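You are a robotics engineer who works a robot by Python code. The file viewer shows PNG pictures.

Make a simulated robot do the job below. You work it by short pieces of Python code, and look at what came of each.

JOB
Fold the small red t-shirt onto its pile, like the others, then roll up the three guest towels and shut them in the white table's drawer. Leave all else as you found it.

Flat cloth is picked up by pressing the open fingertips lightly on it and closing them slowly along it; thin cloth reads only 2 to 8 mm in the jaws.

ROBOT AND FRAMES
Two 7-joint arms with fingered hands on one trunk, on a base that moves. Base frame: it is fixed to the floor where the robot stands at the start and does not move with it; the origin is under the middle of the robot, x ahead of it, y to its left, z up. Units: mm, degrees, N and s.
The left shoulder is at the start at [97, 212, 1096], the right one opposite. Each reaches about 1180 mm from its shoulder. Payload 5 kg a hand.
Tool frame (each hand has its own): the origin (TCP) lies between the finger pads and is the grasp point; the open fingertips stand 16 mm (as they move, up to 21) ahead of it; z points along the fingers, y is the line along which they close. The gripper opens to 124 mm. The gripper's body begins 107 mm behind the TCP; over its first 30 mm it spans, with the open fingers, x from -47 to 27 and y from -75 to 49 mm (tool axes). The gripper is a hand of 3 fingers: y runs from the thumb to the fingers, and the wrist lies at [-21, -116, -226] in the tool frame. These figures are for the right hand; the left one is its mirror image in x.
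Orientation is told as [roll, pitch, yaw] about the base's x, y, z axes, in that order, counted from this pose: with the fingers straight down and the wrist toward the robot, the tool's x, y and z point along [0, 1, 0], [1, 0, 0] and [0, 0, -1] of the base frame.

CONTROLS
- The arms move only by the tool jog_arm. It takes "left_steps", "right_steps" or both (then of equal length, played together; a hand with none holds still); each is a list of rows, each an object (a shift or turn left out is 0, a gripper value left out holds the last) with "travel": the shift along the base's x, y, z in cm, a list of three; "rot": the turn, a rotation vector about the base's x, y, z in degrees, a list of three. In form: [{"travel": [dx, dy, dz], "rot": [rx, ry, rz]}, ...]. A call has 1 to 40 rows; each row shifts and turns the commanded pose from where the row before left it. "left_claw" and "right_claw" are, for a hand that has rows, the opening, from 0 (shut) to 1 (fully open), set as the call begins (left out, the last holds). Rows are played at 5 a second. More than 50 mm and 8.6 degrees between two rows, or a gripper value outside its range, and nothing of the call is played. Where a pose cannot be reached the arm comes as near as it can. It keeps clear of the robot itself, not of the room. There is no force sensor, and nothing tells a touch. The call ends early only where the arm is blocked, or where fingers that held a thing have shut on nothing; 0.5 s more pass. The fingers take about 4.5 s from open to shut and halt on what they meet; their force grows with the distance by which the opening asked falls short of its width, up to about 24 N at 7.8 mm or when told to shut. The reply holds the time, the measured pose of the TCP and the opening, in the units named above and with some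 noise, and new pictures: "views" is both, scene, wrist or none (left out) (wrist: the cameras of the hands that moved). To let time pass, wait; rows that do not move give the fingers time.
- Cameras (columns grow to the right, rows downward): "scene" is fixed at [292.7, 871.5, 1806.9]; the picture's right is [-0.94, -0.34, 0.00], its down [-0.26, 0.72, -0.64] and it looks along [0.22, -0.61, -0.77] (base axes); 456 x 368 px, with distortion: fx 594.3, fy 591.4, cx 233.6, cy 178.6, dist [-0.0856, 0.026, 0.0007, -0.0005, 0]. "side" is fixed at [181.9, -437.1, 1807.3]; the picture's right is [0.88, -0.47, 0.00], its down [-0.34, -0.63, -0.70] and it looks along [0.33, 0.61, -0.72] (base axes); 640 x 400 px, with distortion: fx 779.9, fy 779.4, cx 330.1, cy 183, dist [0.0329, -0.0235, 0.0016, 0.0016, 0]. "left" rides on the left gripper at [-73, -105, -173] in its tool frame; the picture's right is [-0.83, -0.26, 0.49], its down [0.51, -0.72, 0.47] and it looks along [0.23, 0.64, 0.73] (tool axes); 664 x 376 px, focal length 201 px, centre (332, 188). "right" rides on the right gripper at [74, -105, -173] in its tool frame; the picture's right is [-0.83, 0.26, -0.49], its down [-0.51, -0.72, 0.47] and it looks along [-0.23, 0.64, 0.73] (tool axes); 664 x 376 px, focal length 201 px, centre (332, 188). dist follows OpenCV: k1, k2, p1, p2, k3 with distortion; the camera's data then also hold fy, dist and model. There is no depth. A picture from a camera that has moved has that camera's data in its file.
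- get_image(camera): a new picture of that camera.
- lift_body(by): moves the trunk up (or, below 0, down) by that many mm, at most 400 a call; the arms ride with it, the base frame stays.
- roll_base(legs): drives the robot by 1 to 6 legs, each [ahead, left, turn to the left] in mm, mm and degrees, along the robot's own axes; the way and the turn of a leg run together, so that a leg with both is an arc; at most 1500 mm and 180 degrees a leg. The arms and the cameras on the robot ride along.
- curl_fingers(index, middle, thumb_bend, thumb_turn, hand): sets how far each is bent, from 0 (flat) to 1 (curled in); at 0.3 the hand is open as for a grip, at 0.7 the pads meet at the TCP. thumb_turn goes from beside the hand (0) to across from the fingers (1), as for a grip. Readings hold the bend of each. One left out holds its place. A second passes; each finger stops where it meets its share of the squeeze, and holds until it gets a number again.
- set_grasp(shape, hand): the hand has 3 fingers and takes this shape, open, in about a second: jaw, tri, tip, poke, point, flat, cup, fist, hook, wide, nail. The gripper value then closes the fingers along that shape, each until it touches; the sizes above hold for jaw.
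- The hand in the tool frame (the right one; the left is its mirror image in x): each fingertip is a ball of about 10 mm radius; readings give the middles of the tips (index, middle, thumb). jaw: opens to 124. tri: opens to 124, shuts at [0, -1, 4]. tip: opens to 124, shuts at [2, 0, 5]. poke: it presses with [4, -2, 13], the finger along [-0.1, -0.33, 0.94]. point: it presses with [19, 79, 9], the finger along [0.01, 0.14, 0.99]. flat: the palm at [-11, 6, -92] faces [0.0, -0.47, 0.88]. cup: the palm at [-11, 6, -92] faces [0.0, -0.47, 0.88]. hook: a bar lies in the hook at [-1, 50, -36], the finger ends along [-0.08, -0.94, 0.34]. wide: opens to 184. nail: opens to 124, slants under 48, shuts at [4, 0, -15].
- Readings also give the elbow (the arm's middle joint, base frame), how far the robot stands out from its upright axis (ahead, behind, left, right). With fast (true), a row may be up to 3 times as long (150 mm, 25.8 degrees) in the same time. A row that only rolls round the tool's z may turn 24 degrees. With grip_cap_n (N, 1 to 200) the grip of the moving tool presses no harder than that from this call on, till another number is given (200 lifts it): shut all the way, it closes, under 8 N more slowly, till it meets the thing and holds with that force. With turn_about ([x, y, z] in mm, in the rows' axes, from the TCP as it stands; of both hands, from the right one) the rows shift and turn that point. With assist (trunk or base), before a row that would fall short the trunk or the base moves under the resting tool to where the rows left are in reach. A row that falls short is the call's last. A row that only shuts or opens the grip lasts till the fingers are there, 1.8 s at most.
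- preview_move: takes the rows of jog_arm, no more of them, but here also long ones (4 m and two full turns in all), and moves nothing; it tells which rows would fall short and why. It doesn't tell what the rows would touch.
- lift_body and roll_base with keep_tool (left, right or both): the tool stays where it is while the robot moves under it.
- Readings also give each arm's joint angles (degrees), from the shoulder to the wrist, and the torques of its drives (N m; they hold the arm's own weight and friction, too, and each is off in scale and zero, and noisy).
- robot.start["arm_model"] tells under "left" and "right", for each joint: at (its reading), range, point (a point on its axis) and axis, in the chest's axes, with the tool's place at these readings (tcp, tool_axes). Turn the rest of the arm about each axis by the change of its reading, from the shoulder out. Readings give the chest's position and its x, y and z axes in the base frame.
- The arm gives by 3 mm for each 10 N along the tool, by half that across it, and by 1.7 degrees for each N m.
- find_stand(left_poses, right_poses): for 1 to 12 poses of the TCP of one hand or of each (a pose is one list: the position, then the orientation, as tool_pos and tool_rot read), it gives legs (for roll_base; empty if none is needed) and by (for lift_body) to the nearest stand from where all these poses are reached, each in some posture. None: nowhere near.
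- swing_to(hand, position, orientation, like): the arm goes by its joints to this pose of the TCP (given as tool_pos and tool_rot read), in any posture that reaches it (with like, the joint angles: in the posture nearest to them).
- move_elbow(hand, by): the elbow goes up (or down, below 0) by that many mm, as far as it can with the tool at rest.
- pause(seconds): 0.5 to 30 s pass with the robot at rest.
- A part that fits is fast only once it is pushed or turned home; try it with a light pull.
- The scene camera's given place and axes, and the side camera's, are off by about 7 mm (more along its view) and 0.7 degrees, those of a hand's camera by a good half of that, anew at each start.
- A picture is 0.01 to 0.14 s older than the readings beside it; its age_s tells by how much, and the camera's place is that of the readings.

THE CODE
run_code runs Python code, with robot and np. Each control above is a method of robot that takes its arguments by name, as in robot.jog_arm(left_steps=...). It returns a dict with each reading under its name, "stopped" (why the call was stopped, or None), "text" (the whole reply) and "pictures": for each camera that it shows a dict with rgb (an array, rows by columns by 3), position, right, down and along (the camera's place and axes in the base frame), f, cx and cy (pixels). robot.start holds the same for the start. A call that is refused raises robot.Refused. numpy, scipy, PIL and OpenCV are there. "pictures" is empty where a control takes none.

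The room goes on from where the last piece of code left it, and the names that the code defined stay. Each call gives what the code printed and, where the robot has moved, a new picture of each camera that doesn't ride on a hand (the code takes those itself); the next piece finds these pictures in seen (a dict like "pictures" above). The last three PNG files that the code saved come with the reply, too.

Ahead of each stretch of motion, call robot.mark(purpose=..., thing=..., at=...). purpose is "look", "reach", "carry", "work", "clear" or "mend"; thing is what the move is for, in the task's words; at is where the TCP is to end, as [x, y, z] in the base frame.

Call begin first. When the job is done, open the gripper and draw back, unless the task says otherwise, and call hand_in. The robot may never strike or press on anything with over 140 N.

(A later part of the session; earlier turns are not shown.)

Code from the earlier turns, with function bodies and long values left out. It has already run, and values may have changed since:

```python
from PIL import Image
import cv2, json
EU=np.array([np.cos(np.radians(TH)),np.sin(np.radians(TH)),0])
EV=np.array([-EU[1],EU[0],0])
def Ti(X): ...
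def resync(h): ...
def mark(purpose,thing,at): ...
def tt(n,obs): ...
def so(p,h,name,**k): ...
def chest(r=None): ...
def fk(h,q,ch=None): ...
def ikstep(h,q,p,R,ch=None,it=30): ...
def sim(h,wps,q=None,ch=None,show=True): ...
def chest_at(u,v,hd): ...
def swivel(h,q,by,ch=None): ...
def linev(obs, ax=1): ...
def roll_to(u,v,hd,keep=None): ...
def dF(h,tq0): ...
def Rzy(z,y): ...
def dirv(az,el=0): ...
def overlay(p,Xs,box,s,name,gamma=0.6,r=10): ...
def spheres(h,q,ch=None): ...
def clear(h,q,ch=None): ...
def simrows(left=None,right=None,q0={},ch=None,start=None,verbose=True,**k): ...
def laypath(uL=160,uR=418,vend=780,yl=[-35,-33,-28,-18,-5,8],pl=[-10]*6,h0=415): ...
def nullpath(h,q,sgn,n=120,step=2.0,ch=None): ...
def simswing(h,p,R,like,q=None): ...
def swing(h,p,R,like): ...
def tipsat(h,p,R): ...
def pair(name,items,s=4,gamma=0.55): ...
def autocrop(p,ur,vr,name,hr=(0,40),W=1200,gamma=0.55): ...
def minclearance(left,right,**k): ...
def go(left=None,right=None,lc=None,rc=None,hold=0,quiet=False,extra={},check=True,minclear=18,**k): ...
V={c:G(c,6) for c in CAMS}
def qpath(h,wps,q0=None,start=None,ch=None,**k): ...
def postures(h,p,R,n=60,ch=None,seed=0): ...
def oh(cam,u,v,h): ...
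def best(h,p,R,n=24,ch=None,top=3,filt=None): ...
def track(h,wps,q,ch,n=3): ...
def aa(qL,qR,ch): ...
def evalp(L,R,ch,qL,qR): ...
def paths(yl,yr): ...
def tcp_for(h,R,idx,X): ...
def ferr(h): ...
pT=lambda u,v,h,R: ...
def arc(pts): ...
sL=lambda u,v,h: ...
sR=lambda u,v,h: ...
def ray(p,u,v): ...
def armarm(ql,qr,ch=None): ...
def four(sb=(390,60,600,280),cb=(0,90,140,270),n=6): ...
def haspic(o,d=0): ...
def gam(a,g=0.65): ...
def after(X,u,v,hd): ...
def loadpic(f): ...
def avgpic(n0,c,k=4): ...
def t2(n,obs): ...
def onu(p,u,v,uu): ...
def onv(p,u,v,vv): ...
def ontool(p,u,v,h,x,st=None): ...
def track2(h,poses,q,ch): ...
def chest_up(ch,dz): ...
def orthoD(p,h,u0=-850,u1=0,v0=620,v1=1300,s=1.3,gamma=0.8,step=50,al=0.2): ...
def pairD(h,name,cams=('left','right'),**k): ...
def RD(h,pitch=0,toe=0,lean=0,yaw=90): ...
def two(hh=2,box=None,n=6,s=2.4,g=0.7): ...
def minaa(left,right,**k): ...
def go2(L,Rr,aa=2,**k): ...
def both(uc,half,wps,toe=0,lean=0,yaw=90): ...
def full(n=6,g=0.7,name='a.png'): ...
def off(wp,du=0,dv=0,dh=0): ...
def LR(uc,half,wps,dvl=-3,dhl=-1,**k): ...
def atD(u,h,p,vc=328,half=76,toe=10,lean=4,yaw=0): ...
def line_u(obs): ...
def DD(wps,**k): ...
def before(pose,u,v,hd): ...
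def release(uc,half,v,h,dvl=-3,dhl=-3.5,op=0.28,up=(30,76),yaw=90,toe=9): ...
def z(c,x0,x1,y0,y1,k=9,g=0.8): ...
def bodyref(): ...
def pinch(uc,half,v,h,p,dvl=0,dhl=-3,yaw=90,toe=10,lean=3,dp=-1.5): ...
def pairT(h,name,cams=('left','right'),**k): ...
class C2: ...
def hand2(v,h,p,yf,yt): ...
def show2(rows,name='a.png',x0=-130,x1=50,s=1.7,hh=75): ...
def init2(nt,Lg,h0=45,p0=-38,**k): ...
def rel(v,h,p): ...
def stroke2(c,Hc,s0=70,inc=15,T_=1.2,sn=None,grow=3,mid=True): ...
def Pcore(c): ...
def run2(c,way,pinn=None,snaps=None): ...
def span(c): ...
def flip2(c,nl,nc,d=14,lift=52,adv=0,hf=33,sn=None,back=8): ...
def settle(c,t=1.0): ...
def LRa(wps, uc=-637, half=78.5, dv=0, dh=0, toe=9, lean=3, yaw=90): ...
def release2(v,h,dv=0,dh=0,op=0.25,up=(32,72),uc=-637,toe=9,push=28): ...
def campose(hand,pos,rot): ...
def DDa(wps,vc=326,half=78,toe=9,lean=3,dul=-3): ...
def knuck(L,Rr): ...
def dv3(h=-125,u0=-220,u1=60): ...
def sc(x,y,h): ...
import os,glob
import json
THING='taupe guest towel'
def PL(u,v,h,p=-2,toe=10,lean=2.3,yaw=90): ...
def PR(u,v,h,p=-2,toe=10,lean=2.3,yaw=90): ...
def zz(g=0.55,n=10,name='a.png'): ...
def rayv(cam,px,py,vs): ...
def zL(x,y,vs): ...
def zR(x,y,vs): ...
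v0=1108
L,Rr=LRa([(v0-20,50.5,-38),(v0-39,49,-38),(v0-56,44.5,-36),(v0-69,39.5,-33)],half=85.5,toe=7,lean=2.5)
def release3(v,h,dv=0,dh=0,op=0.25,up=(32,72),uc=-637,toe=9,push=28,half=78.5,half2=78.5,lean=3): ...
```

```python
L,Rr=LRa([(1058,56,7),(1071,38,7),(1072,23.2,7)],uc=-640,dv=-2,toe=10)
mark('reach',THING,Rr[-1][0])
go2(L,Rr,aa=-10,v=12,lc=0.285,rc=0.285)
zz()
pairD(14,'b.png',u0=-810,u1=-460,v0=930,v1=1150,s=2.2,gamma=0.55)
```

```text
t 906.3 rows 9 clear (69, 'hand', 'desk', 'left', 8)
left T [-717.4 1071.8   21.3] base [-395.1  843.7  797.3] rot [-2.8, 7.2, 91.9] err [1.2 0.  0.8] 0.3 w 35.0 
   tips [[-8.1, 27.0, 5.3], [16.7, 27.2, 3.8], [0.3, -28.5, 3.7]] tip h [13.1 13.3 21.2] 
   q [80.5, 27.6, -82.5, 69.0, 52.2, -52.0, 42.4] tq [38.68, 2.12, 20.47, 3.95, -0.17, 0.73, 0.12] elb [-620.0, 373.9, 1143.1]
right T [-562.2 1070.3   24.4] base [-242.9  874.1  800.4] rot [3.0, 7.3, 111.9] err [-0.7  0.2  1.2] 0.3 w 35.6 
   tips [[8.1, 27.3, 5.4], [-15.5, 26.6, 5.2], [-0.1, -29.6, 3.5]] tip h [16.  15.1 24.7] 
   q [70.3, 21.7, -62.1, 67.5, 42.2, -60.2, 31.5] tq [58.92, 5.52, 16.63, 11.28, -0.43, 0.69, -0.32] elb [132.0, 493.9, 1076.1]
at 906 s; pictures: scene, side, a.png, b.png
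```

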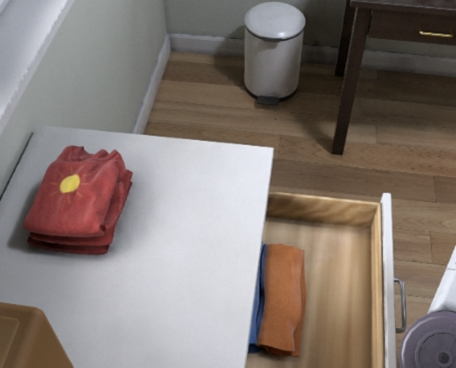

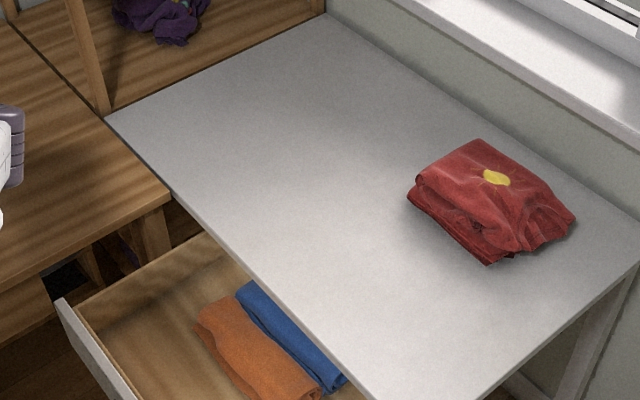

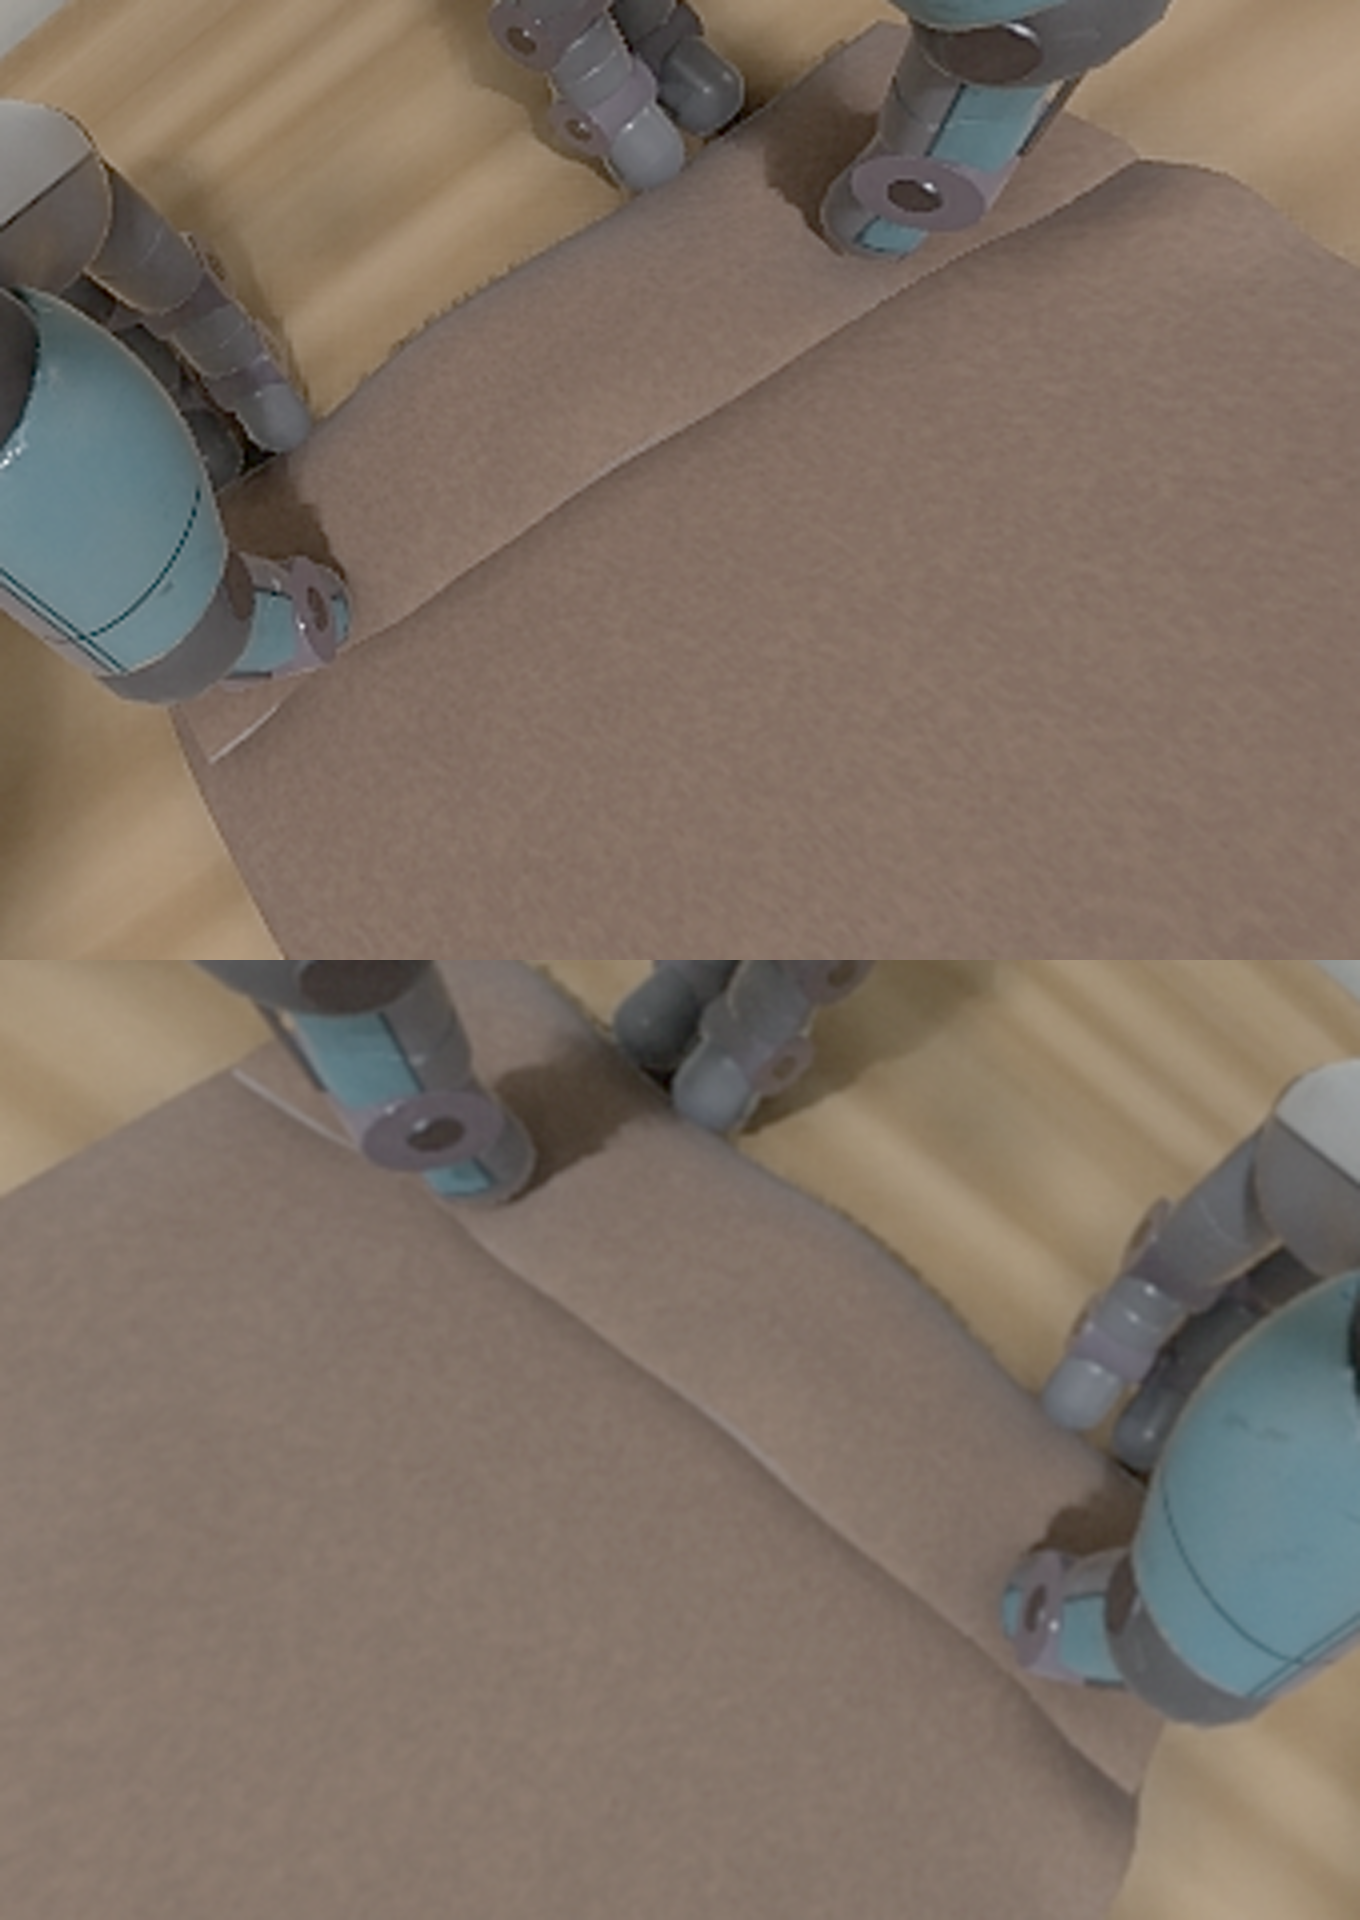

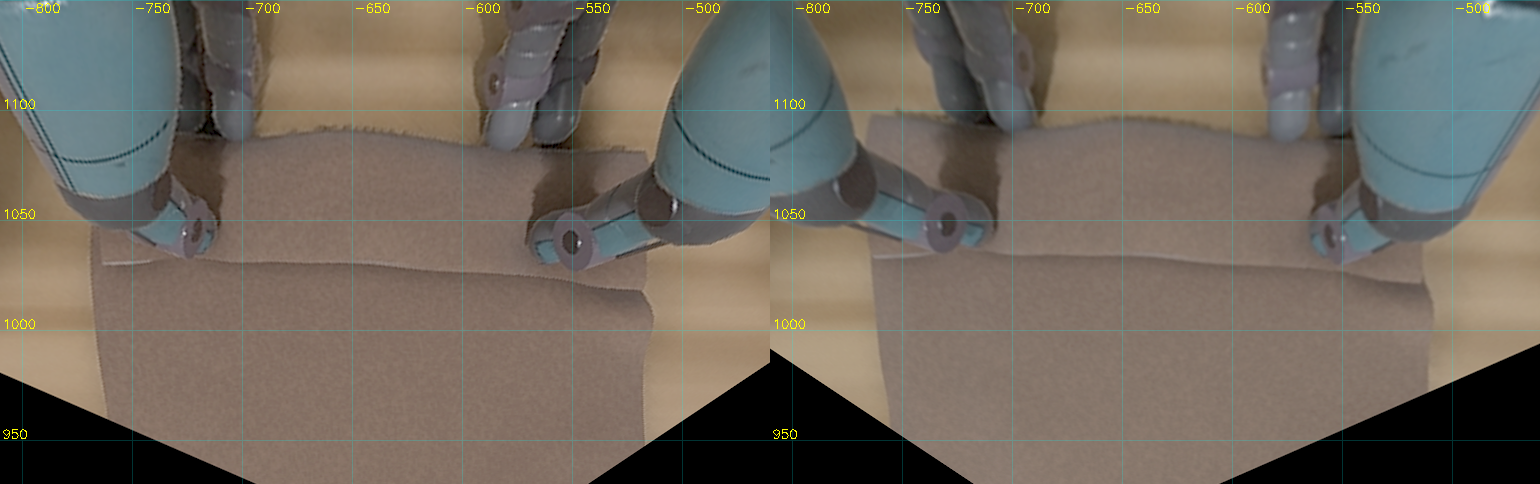

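```python
pinch(-640,78.5,1070,23.2,7,dvl=2,dhl=-2.7,dp=-2.5)
L,Rr=LRa([(1062,36,2),(1056,62,-10)],uc=-640,dv=-3,toe=9)
mark('work',THING,Rr[-1][0])
go2(L,Rr,aa=-10,v=10)
zz()
pairD(10,'b.png',u0=-810,u1=-460,v0=930,v1=1150,s=2.2,gamma=0.55)
```

```text
t 908.6 rows 8 clear (69, 'hand', 'desk', 'left', 0)
left T [-716.1 1063.    23. ] base [-392.1  835.3  799. ] rot [-3.2, 4.7, 91.9] err [ 2.5 -0.5  2.8] 0.3 w 1.9 
   tips [[-6.0, 1.3, 4.4], [16.0, 2.9, 4.5], [0.6, -21.2, 4.1]] tip h [18.8 17.4 20.6] 
   q [79.5, 29.4, -82.2, 72.8, 48.3, -50.8, 45.9] tq [36.93, 4.59, 18.83, 1.56, -0.64, 0.0, -0.13] elb [-631.9, 363.0, 1138.1]
right T [-563.6 1061.9   26.4] base [-242.6  865.6  802.4] rot [3.0, 4.4, 111.9] err [-2.  -0.5  3.5] 0.1 w 1.6 
   tips [[8.1, 3.3, 4.8], [-14.8, 3.0, 3.7], [0.7, -20.9, 3.5]] tip h [21.8 21.7 24.6] 
   q [68.7, 23.3, -61.8, 71.5, 39.2, -58.9, 34.2] tq [55.3, 8.78, 15.83, 8.69, -0.83, 0.12, -0.4] elb [146.0, 486.0, 1067.8]
t 911.4 rows 6 clear (74, 'hand', 'desk', 'left', 0)
left T [-717.8 1056.    59.4] base [-392.3  828.2  835.4] rot [-3.1, -10.0, 92.9] err [0.7 0.2 0.1] 0.1 w 0.0 
   tips [[-6.7, 2.2, 4.5], [15.6, 0.2, 4.4], [-0.1, -18.7, 3.4]] tip h [55.7 54.3 52.8] 
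   q [75.6, 35.5, -80.0, 85.9, 26.5, -47.5, 62.1] tq [35.71, 3.95, 24.01, 5.73, -0.63, 0.76, 0.01] elb [-670.0, 321.0, 1128.0]
right T [-562.9 1053.4   61.7] base [-240.2  857.4  837.7] rot [2.9, -9.9, 110.7] err [-1.5  0.1 -0.3] 0.2 w 0.0 
   tips [[8.5, 5.4, 5.6], [-14.4, 1.7, 3.9], [0.4, -19.9, 2.8]] tip h [57.5 57.4 55.5] 
   q [63.6, 28.9, -60.4, 85.0, 23.7, -52.9, 46.1] tq [56.27, 8.38, 20.01, 12.85, -0.83, 0.88, -0.37] elb [196.1, 457.0, 1050.9]
at 911 s; pictures: scene, side, a.png, b.png
```

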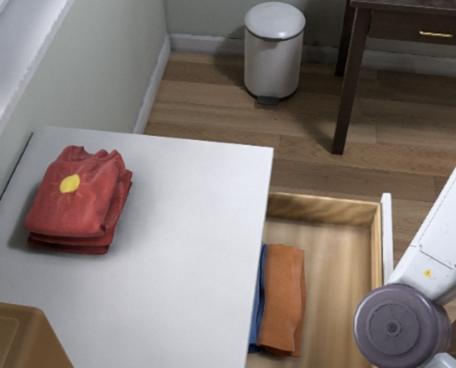

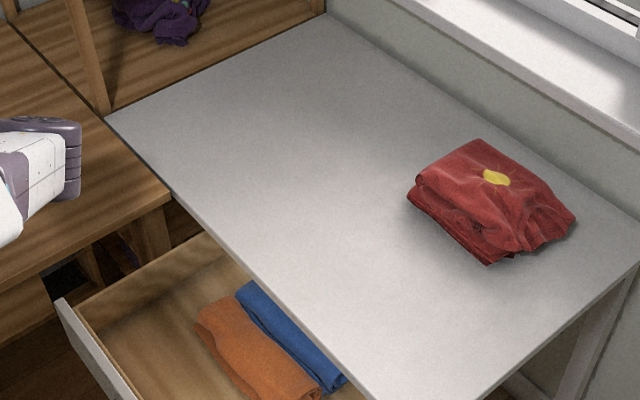

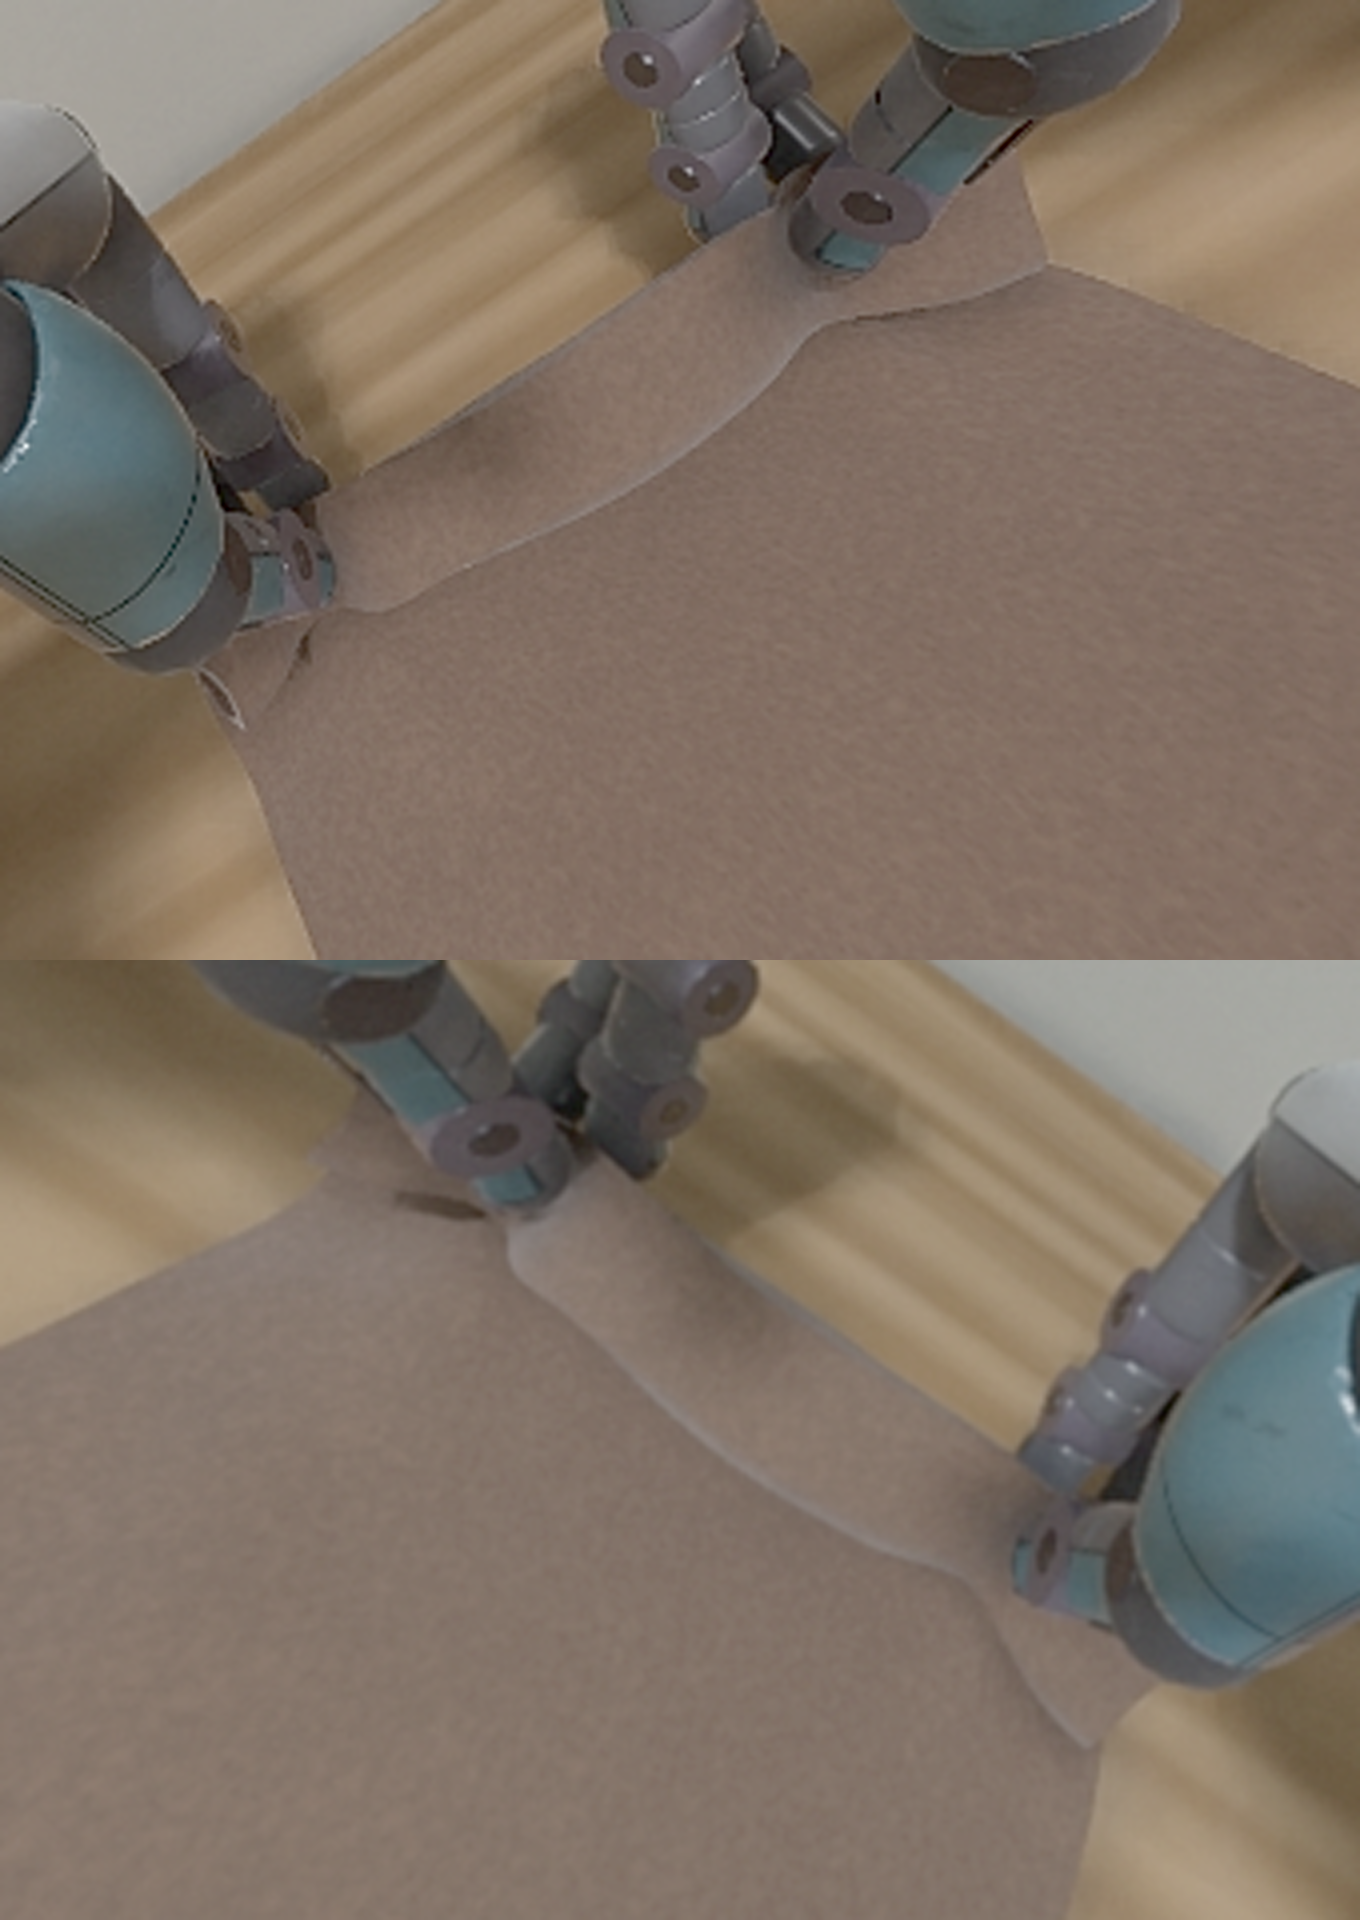

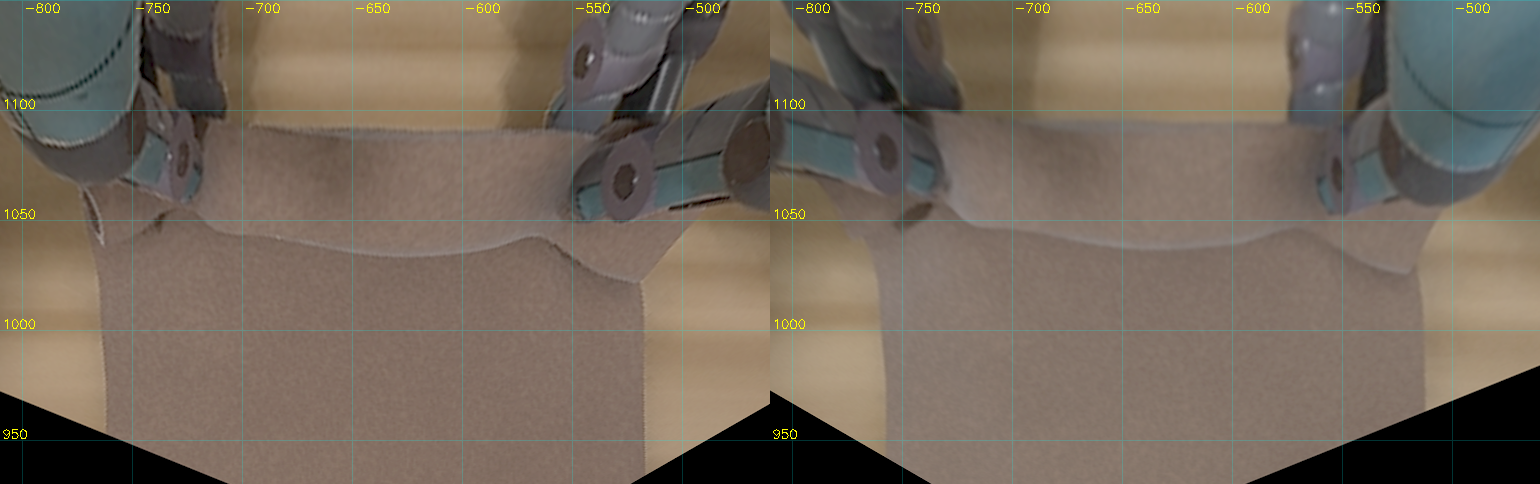

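```python
L,Rr=LRa([(1044,63,-18),(1030,62,-26),(1015,57,-31),(1002,49,-32),(994,42,-32)],uc=-640,dv=-4,toe=9)
mark('work',THING,Rr[-1][0])
go2(L,Rr,aa=-10,v=9)
zz()
pairD(10,'b.png',u0=-810,u1=-460,v0=880,v1=1120,s=2.2,gamma=0.55)
```

```text
t 913.9 rows 10 clear (92, 'fore', 'desk', 'right', 9)
left T [-718.1  993.2   39.9] base [-379.7  766.6  815.9] rot [-2.9, -31.8, 93.1] err [ 0.6 -0.7  0.6] 0.4 w 0.0 
   tips [[-6.7, 2.2, 4.5], [15.7, 0.6, 4.3], [0.4, -18.4, 2.9]] tip h [37.5 35.9 27.7] 
   q [56.6, 39.8, -71.0, 97.9, -18.6, -44.7, 85.1] tq [27.91, 7.03, 19.67, 9.28, -0.51, -0.18, 0.02] elb [-683.0, 221.1, 1043.2]
right T [-562.4  990.2   42.5] base [-226.7  795.6  818.5] rot [3.0, -31.8, 110.9] err [-0.9 -0.   0.5] 0.2 w 0.0 
   tips [[8.5, 5.4, 5.6], [-14.4, 1.7, 3.9], [1.5, -18.0, 2.7]] tip h [41.  39.4 30.8] 
   q [44.2, 31.9, -52.2, 97.2, -14.1, -39.7, 64.1] tq [40.8, 12.93, 16.39, 14.93, -0.69, 0.29, -0.38] elb [241.9, 349.1, 969.9]
at 914 s; pictures: scene, side, a.png, b.png
```

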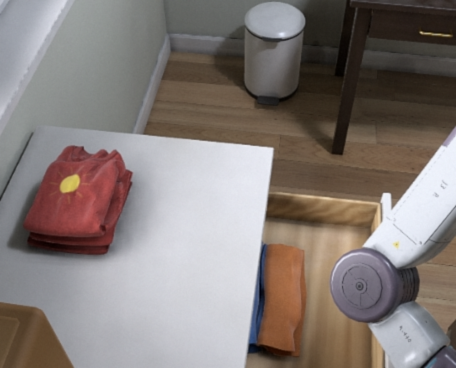

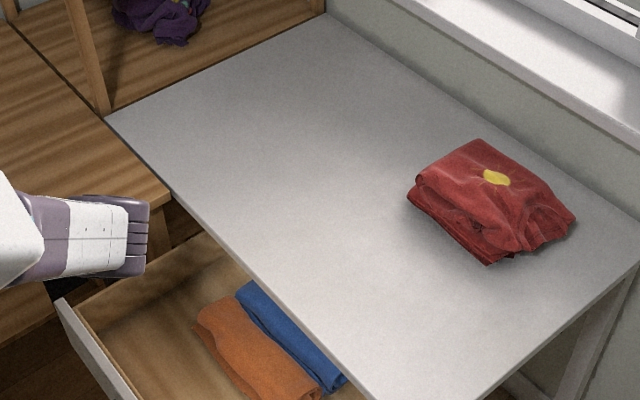

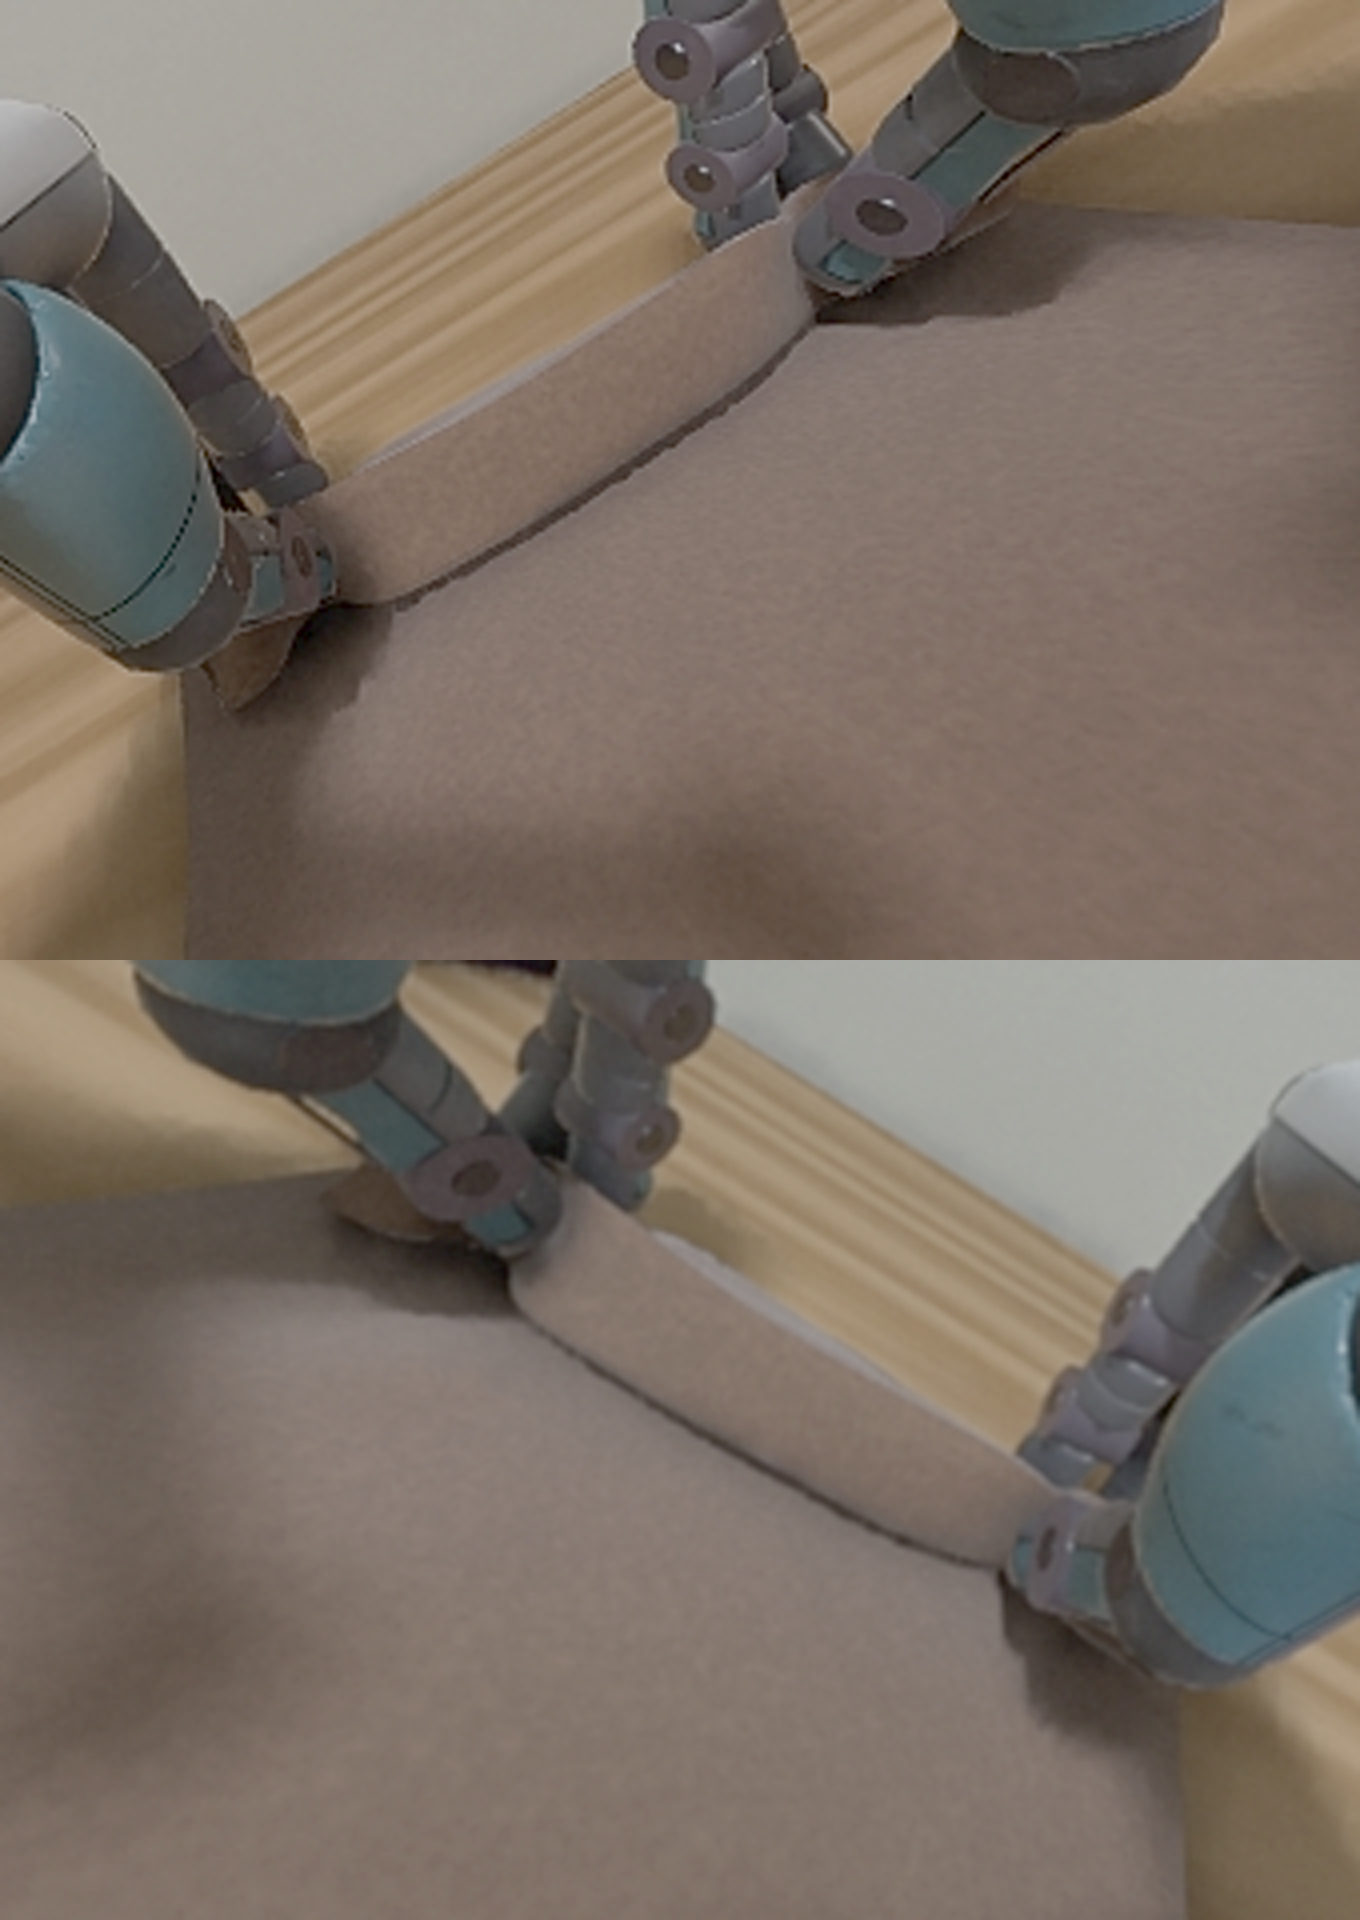

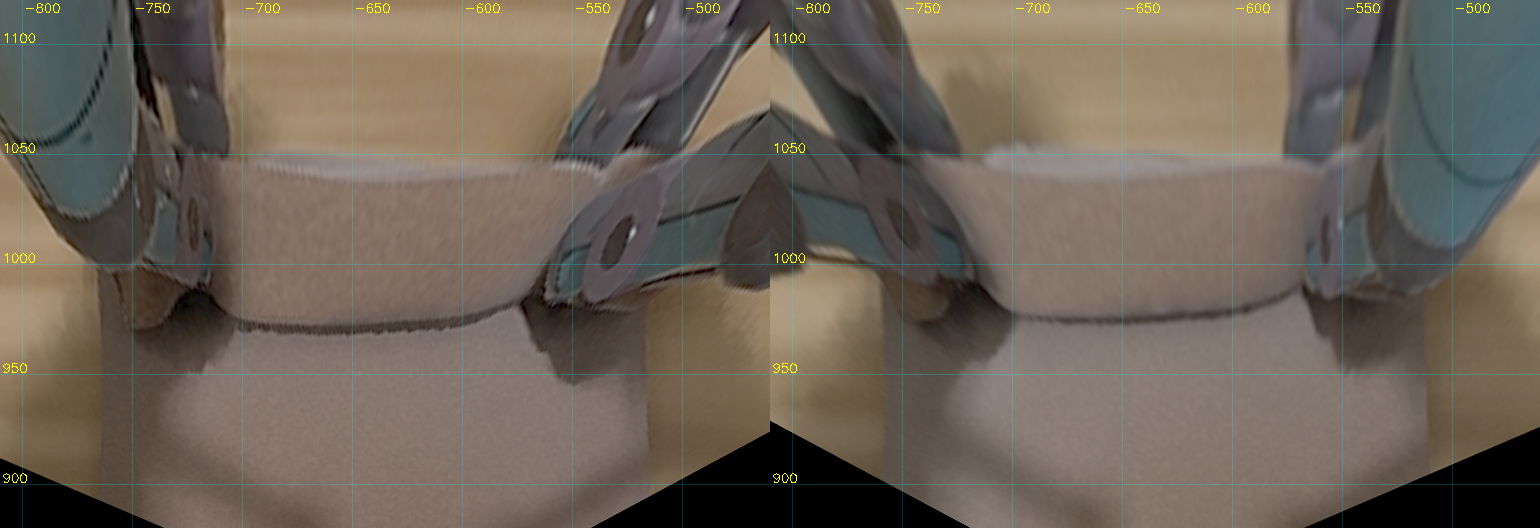

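```python
fs=sorted(glob.glob('pics/*_left.json'),key=lambda s:int(s.split('/')[1].split('_')[0]))[-60:]
groups=[]
for f_ in fs:
    d=json.load(open(f_));p=Ti(np.array(d['position']))
    if groups and np.linalg.norm(groups[-1][0]-p)<3: groups[-1][1].append(f_)
    else: groups.append([p,[f_]])
for g in groups: print(g[0].round(0),len(g[1]),g[1][0])
```

```text
[-680.  911.  123.] 10 pics/4625_left.json
[-678.  850.  129.] 10 pics/4648_left.json
[-666.  928.  258.] 10 pics/4673_left.json
[-667.  980.  210.] 10 pics/4696_left.json
[-675.  915.  216.] 10 pics/4721_left.json
[-682.  804.  135.] 10 pics/4744_left.json
at 914 s; pictures: none, as the robot has not moved
```

```python
pa=avgpic(4696,'left');pb=avgpic(4721,'left');pc_=avgpic(4744,'left');pd=avgpic(4673,'left')
def od(p,v0=860,v1=1100): return orthoD(p,9,u0=-800,u1=-480,v0=v0,v1=v1,s=2.0,gamma=0.5,al=0.0)
ims=[od(p) for p in (pd,pa,pb,pc_)]
def hp(im):
    g=im.astype(np.float32).mean(2);g=cv2.GaussianBlur(g,(0,0),2.0)-cv2.GaussianBlur(g,(0,0),9);return g
H=[hp(i) for i in ims]
def match(A,B,u0,u1,v0,v1,dv=40,du=8):
    r0,r1=int((1100-v1)*2),int((1100-v0)*2);c0,c1=int((u0+800)*2),int((u1+800)*2)
    t=A[r0:r1,c0:c1];rr0=max(0,r0-2*dv);s_=B[rr0:r1+2*dv,c0-2*du:c1+2*du]
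    m=cv2.matchTemplate(s_,t,cv2.TM_CCOEFF_NORMED);_,mx,_,loc=cv2.minMaxLoc(m)
    return round(mx,2),'du',(loc[0]-2*du)/2,'dv',-(loc[1]+rr0-r0)/2
print('pre->straddle',match(H[0],H[1],-690,-590,950,1000))
print('straddle->lift',match(H[1],H[2],-690,-590,950,1000))
print('lift->now',match(H[2],H[3],-690,-590,925,960),match(H[2],H[3],-700,-640,940,985),match(H[3],H[2],-690,-590,915,960))
Image.fromarray(np.vstack([np.hstack(ims[:2]),np.hstack(ims[2:])])).save('a.png')
```

```text
pre->straddle (0.78, 'du', 0.0, 'dv', 1.0)
straddle->lift (0.61, 'du', -0.5, 'dv', 3.5)
lift->now (0.26, 'du', -5.5, 'dv', -21.5) (0.12, 'du', 8.0, 'dv', -24.0) (0.09, 'du', -0.5, 'dv', 15.0)
at 914 s; pictures: a.png
```

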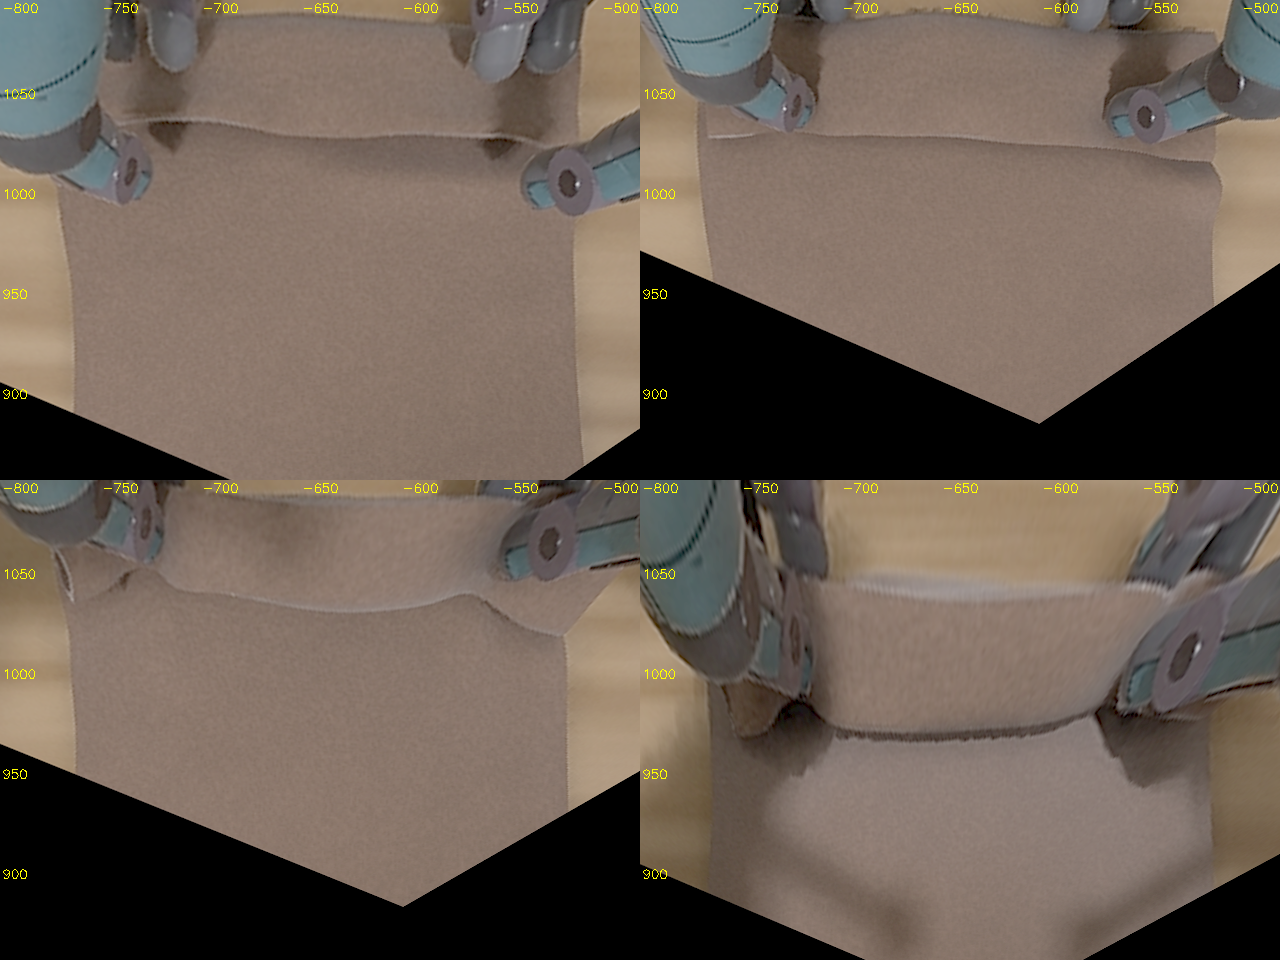

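```python
def hp2(im,a=1.5,b=4):
    g=np.log(im.astype(np.float32).mean(2)+1);g=cv2.GaussianBlur(g,(0,0),a)-cv2.GaussianBlur(g,(0,0),b)
    s=np.sqrt(cv2.GaussianBlur(g*g,(0,0),10))+1e-5;return np.clip(g/s,-2,2)
H=[hp2(i) for i in ims]
for box in [(-690,-590,925,960),(-690,-600,895,940),(-660,-580,890,930),(-700,-640,915,960)]:
    print(box,'now->pre',match(H[3],H[0],*box,dv=60),'now->lift',match(H[3],H[2],*box,dv=60))
# first-tuck pictures (low camera) for the bias of a low view
pe=avgpic(4648,'left');He=hp2(od(pe))
for box in [(-690,-590,975,1020),(-680,-590,945,990)]: print('tuck->pre',match(He,H[0],*box,dv=60))
```

```text
(-690, -590, 925, 960) now->pre (0.46, 'du', 2.5, 'dv', -1.0) now->lift (0.72, 'du', 0.5, 'dv', 2.5)
(-690, -600, 895, 940) now->pre (0.51, 'du', 2.5, 'dv', -1.0) now->lift (0.4, 'du', 0.5, 'dv', 2.5)
(-660, -580, 890, 930) now->pre (0.67, 'du', 3.0, 'dv', -0.5) now->lift (0.4, 'du', 0.5, 'dv', 2.0)
(-700, -640, 915, 960) now->pre (0.52, 'du', 1.5, 'dv', -2.0) now->lift (0.5, 'du', 0.5, 'dv', 2.5)
tuck->pre (0.71, 'du', 1.0, 'dv', 1.0)
tuck->pre (0.83, 'du', 1.0, 'dv', 1.0)
at 914 s; pictures: none, as the robot has not moved
```

```python
fs=sorted(glob.glob('pics/*_left.json'),key=lambda s:int(s.split('/')[1].split('_')[0]))
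groups=[]
for f_ in fs:
    n=int(f_.split('/')[1].split('_')[0])
    if n<3300 or n>4250: continue
    d=json.load(open(f_));p=Ti(np.array(d['position']))
    if groups and np.linalg.norm(groups[-1][0]-p)<3: groups[-1][1].append(n)
    else: groups.append([p,[n],d])
def tcp_of(d):
    M=np.stack([d['right'],d['down'],d['along']],1)
    Ct=np.array([[-0.83,-0.26,0.49],[0.51,-0.72,0.47],[0.23,0.64,0.73]]).T
    R=M@np.linalg.inv(Ct);p=np.array(d['position'])-R@np.array([-73,-105,-173])
    return Ti(p).round(0),round(-np.degrees(np.arcsin(np.clip(R[2,1],-1,1))))
for g in groups: print(g[1][0],len(g[1]),tcp_of(g[2]))
```

```text
3310 6 (array([-717.,  944.,   85.]), 7)
3325 12 (array([-716.,  955.,   25.]), 11)
3352 6 (array([-716.,  947.,   26.]), 7)
3367 6 (array([-716.,  926.,   99.]), 5)
3383 6 (array([-216.,  410.,  150.]), 5)
3418 6 (array([-130.,  409.,  -56.]), 3)
3443 6 (array([-112.,  409.,  -68.]), -6)
3468 6 (array([-175.,  409.,  -93.]), -4)
3495 6 (array([-115.,  409.,  -48.]), -6)
3520 6 (array([ -86.,  409., -107.]), -10)
3547 6 (array([-74., 409., -32.]), -4)
3583 6 (array([-712.,  794.,  195.]), -3)
3598 24 (array([-713.,  875.,   60.]), 6)
3662 6 (array([-712.,  801.,  201.]), 0)
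3677 6 (array([-712.,  959.,   55.]), 7)
3694 6 (array([-703.,  853.,   54.]), -2)
3709 6 (array([-700.,  849.,   21.]), -2)
3726 6 (array([-699.,  850.,   59.]), -2)
3741 7 (array([-706.,  792.,  404.]), -2)
3758 6 (array([-711., 1075.,   99.]), -14)
3773 6 (array([-712., 1105.,   44.]), -38)
3788 6 (array([-712., 1075.,   33.]), -30)
3805 6 (array([-712., 1076.,   45.]), -40)
3820 6 (array([-712., 1043.,   37.]), -36)
3835 6 (array([-712., 1012.,   34.]), 0)
3850 6 (array([-713., 1043.,   69.]), 6)
3865 6 (array([-713., 1064.,   22.]), 7)
3884 6 (array([-713., 1051.,   63.]), -8)
3899 6 (array([-714.,  993.,   39.]), -31)
3916 6 (array([-713.,  997.,   71.]), 7)
3931 12 (array([-714., 1035.,   23.]), 7)
3960 6 (array([-714., 1019.,   64.]), -10)
3975 6 (array([-714.,  952.,   40.]), -31)
3992 6 (array([-713.,  954.,   75.]), 7)
4007 6 (array([-714.,  981.,   24.]), 9)
4024 6 (array([-715.,  965.,   68.]), -12)
4043 6 (array([-714.,  900.,   78.]), 7)
4058 6 (array([-716.,  922.,   25.]), 11)
4075 6 (array([-716.,  886.,  123.]), 0)
4098 12 (array([-53., 403., -49.]), -26)
4141 6 (array([-37., 403., -65.]), -31)
4168 6 (array([-47., 403., -13.]), -26)
4195 6 (array([-38., 404., -65.]), -31)
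4222 6 (array([-91., 403., -94.]), -25)
at 914 s; pictures: none, as the robot has not moved
```

```python
ids=[3931,3960,3975,3992]
row1=[cv2.resize(gam(avgpic(n,'left')['rgb'][110:300,290:540],0.6),None,fx=2,fy=2,interpolation=cv2.INTER_CUBIC) for n in ids]
row2=[orthoD(avgpic(n,'left'),12,u0=-770,u1=-520,v0=860,v1=1100,s=2.0,gamma=0.6) for n in ids]
ids2=[3865,3884,3899,3916]
row3=[cv2.resize(gam(avgpic(n,'left')['rgb'][110:300,290:540],0.6),None,fx=2,fy=2,interpolation=cv2.INTER_CUBIC) for n in ids2]
row4=[orthoD(avgpic(n,'left'),12,u0=-770,u1=-520,v0=900,v1=1140,s=2.0,gamma=0.6) for n in ids2]
Image.fromarray(np.vstack([np.hstack(row3),np.hstack(row4),np.hstack(row1),np.hstack(row2)])).save('a.png')
```

```text
at 914 s; pictures: a.png
```

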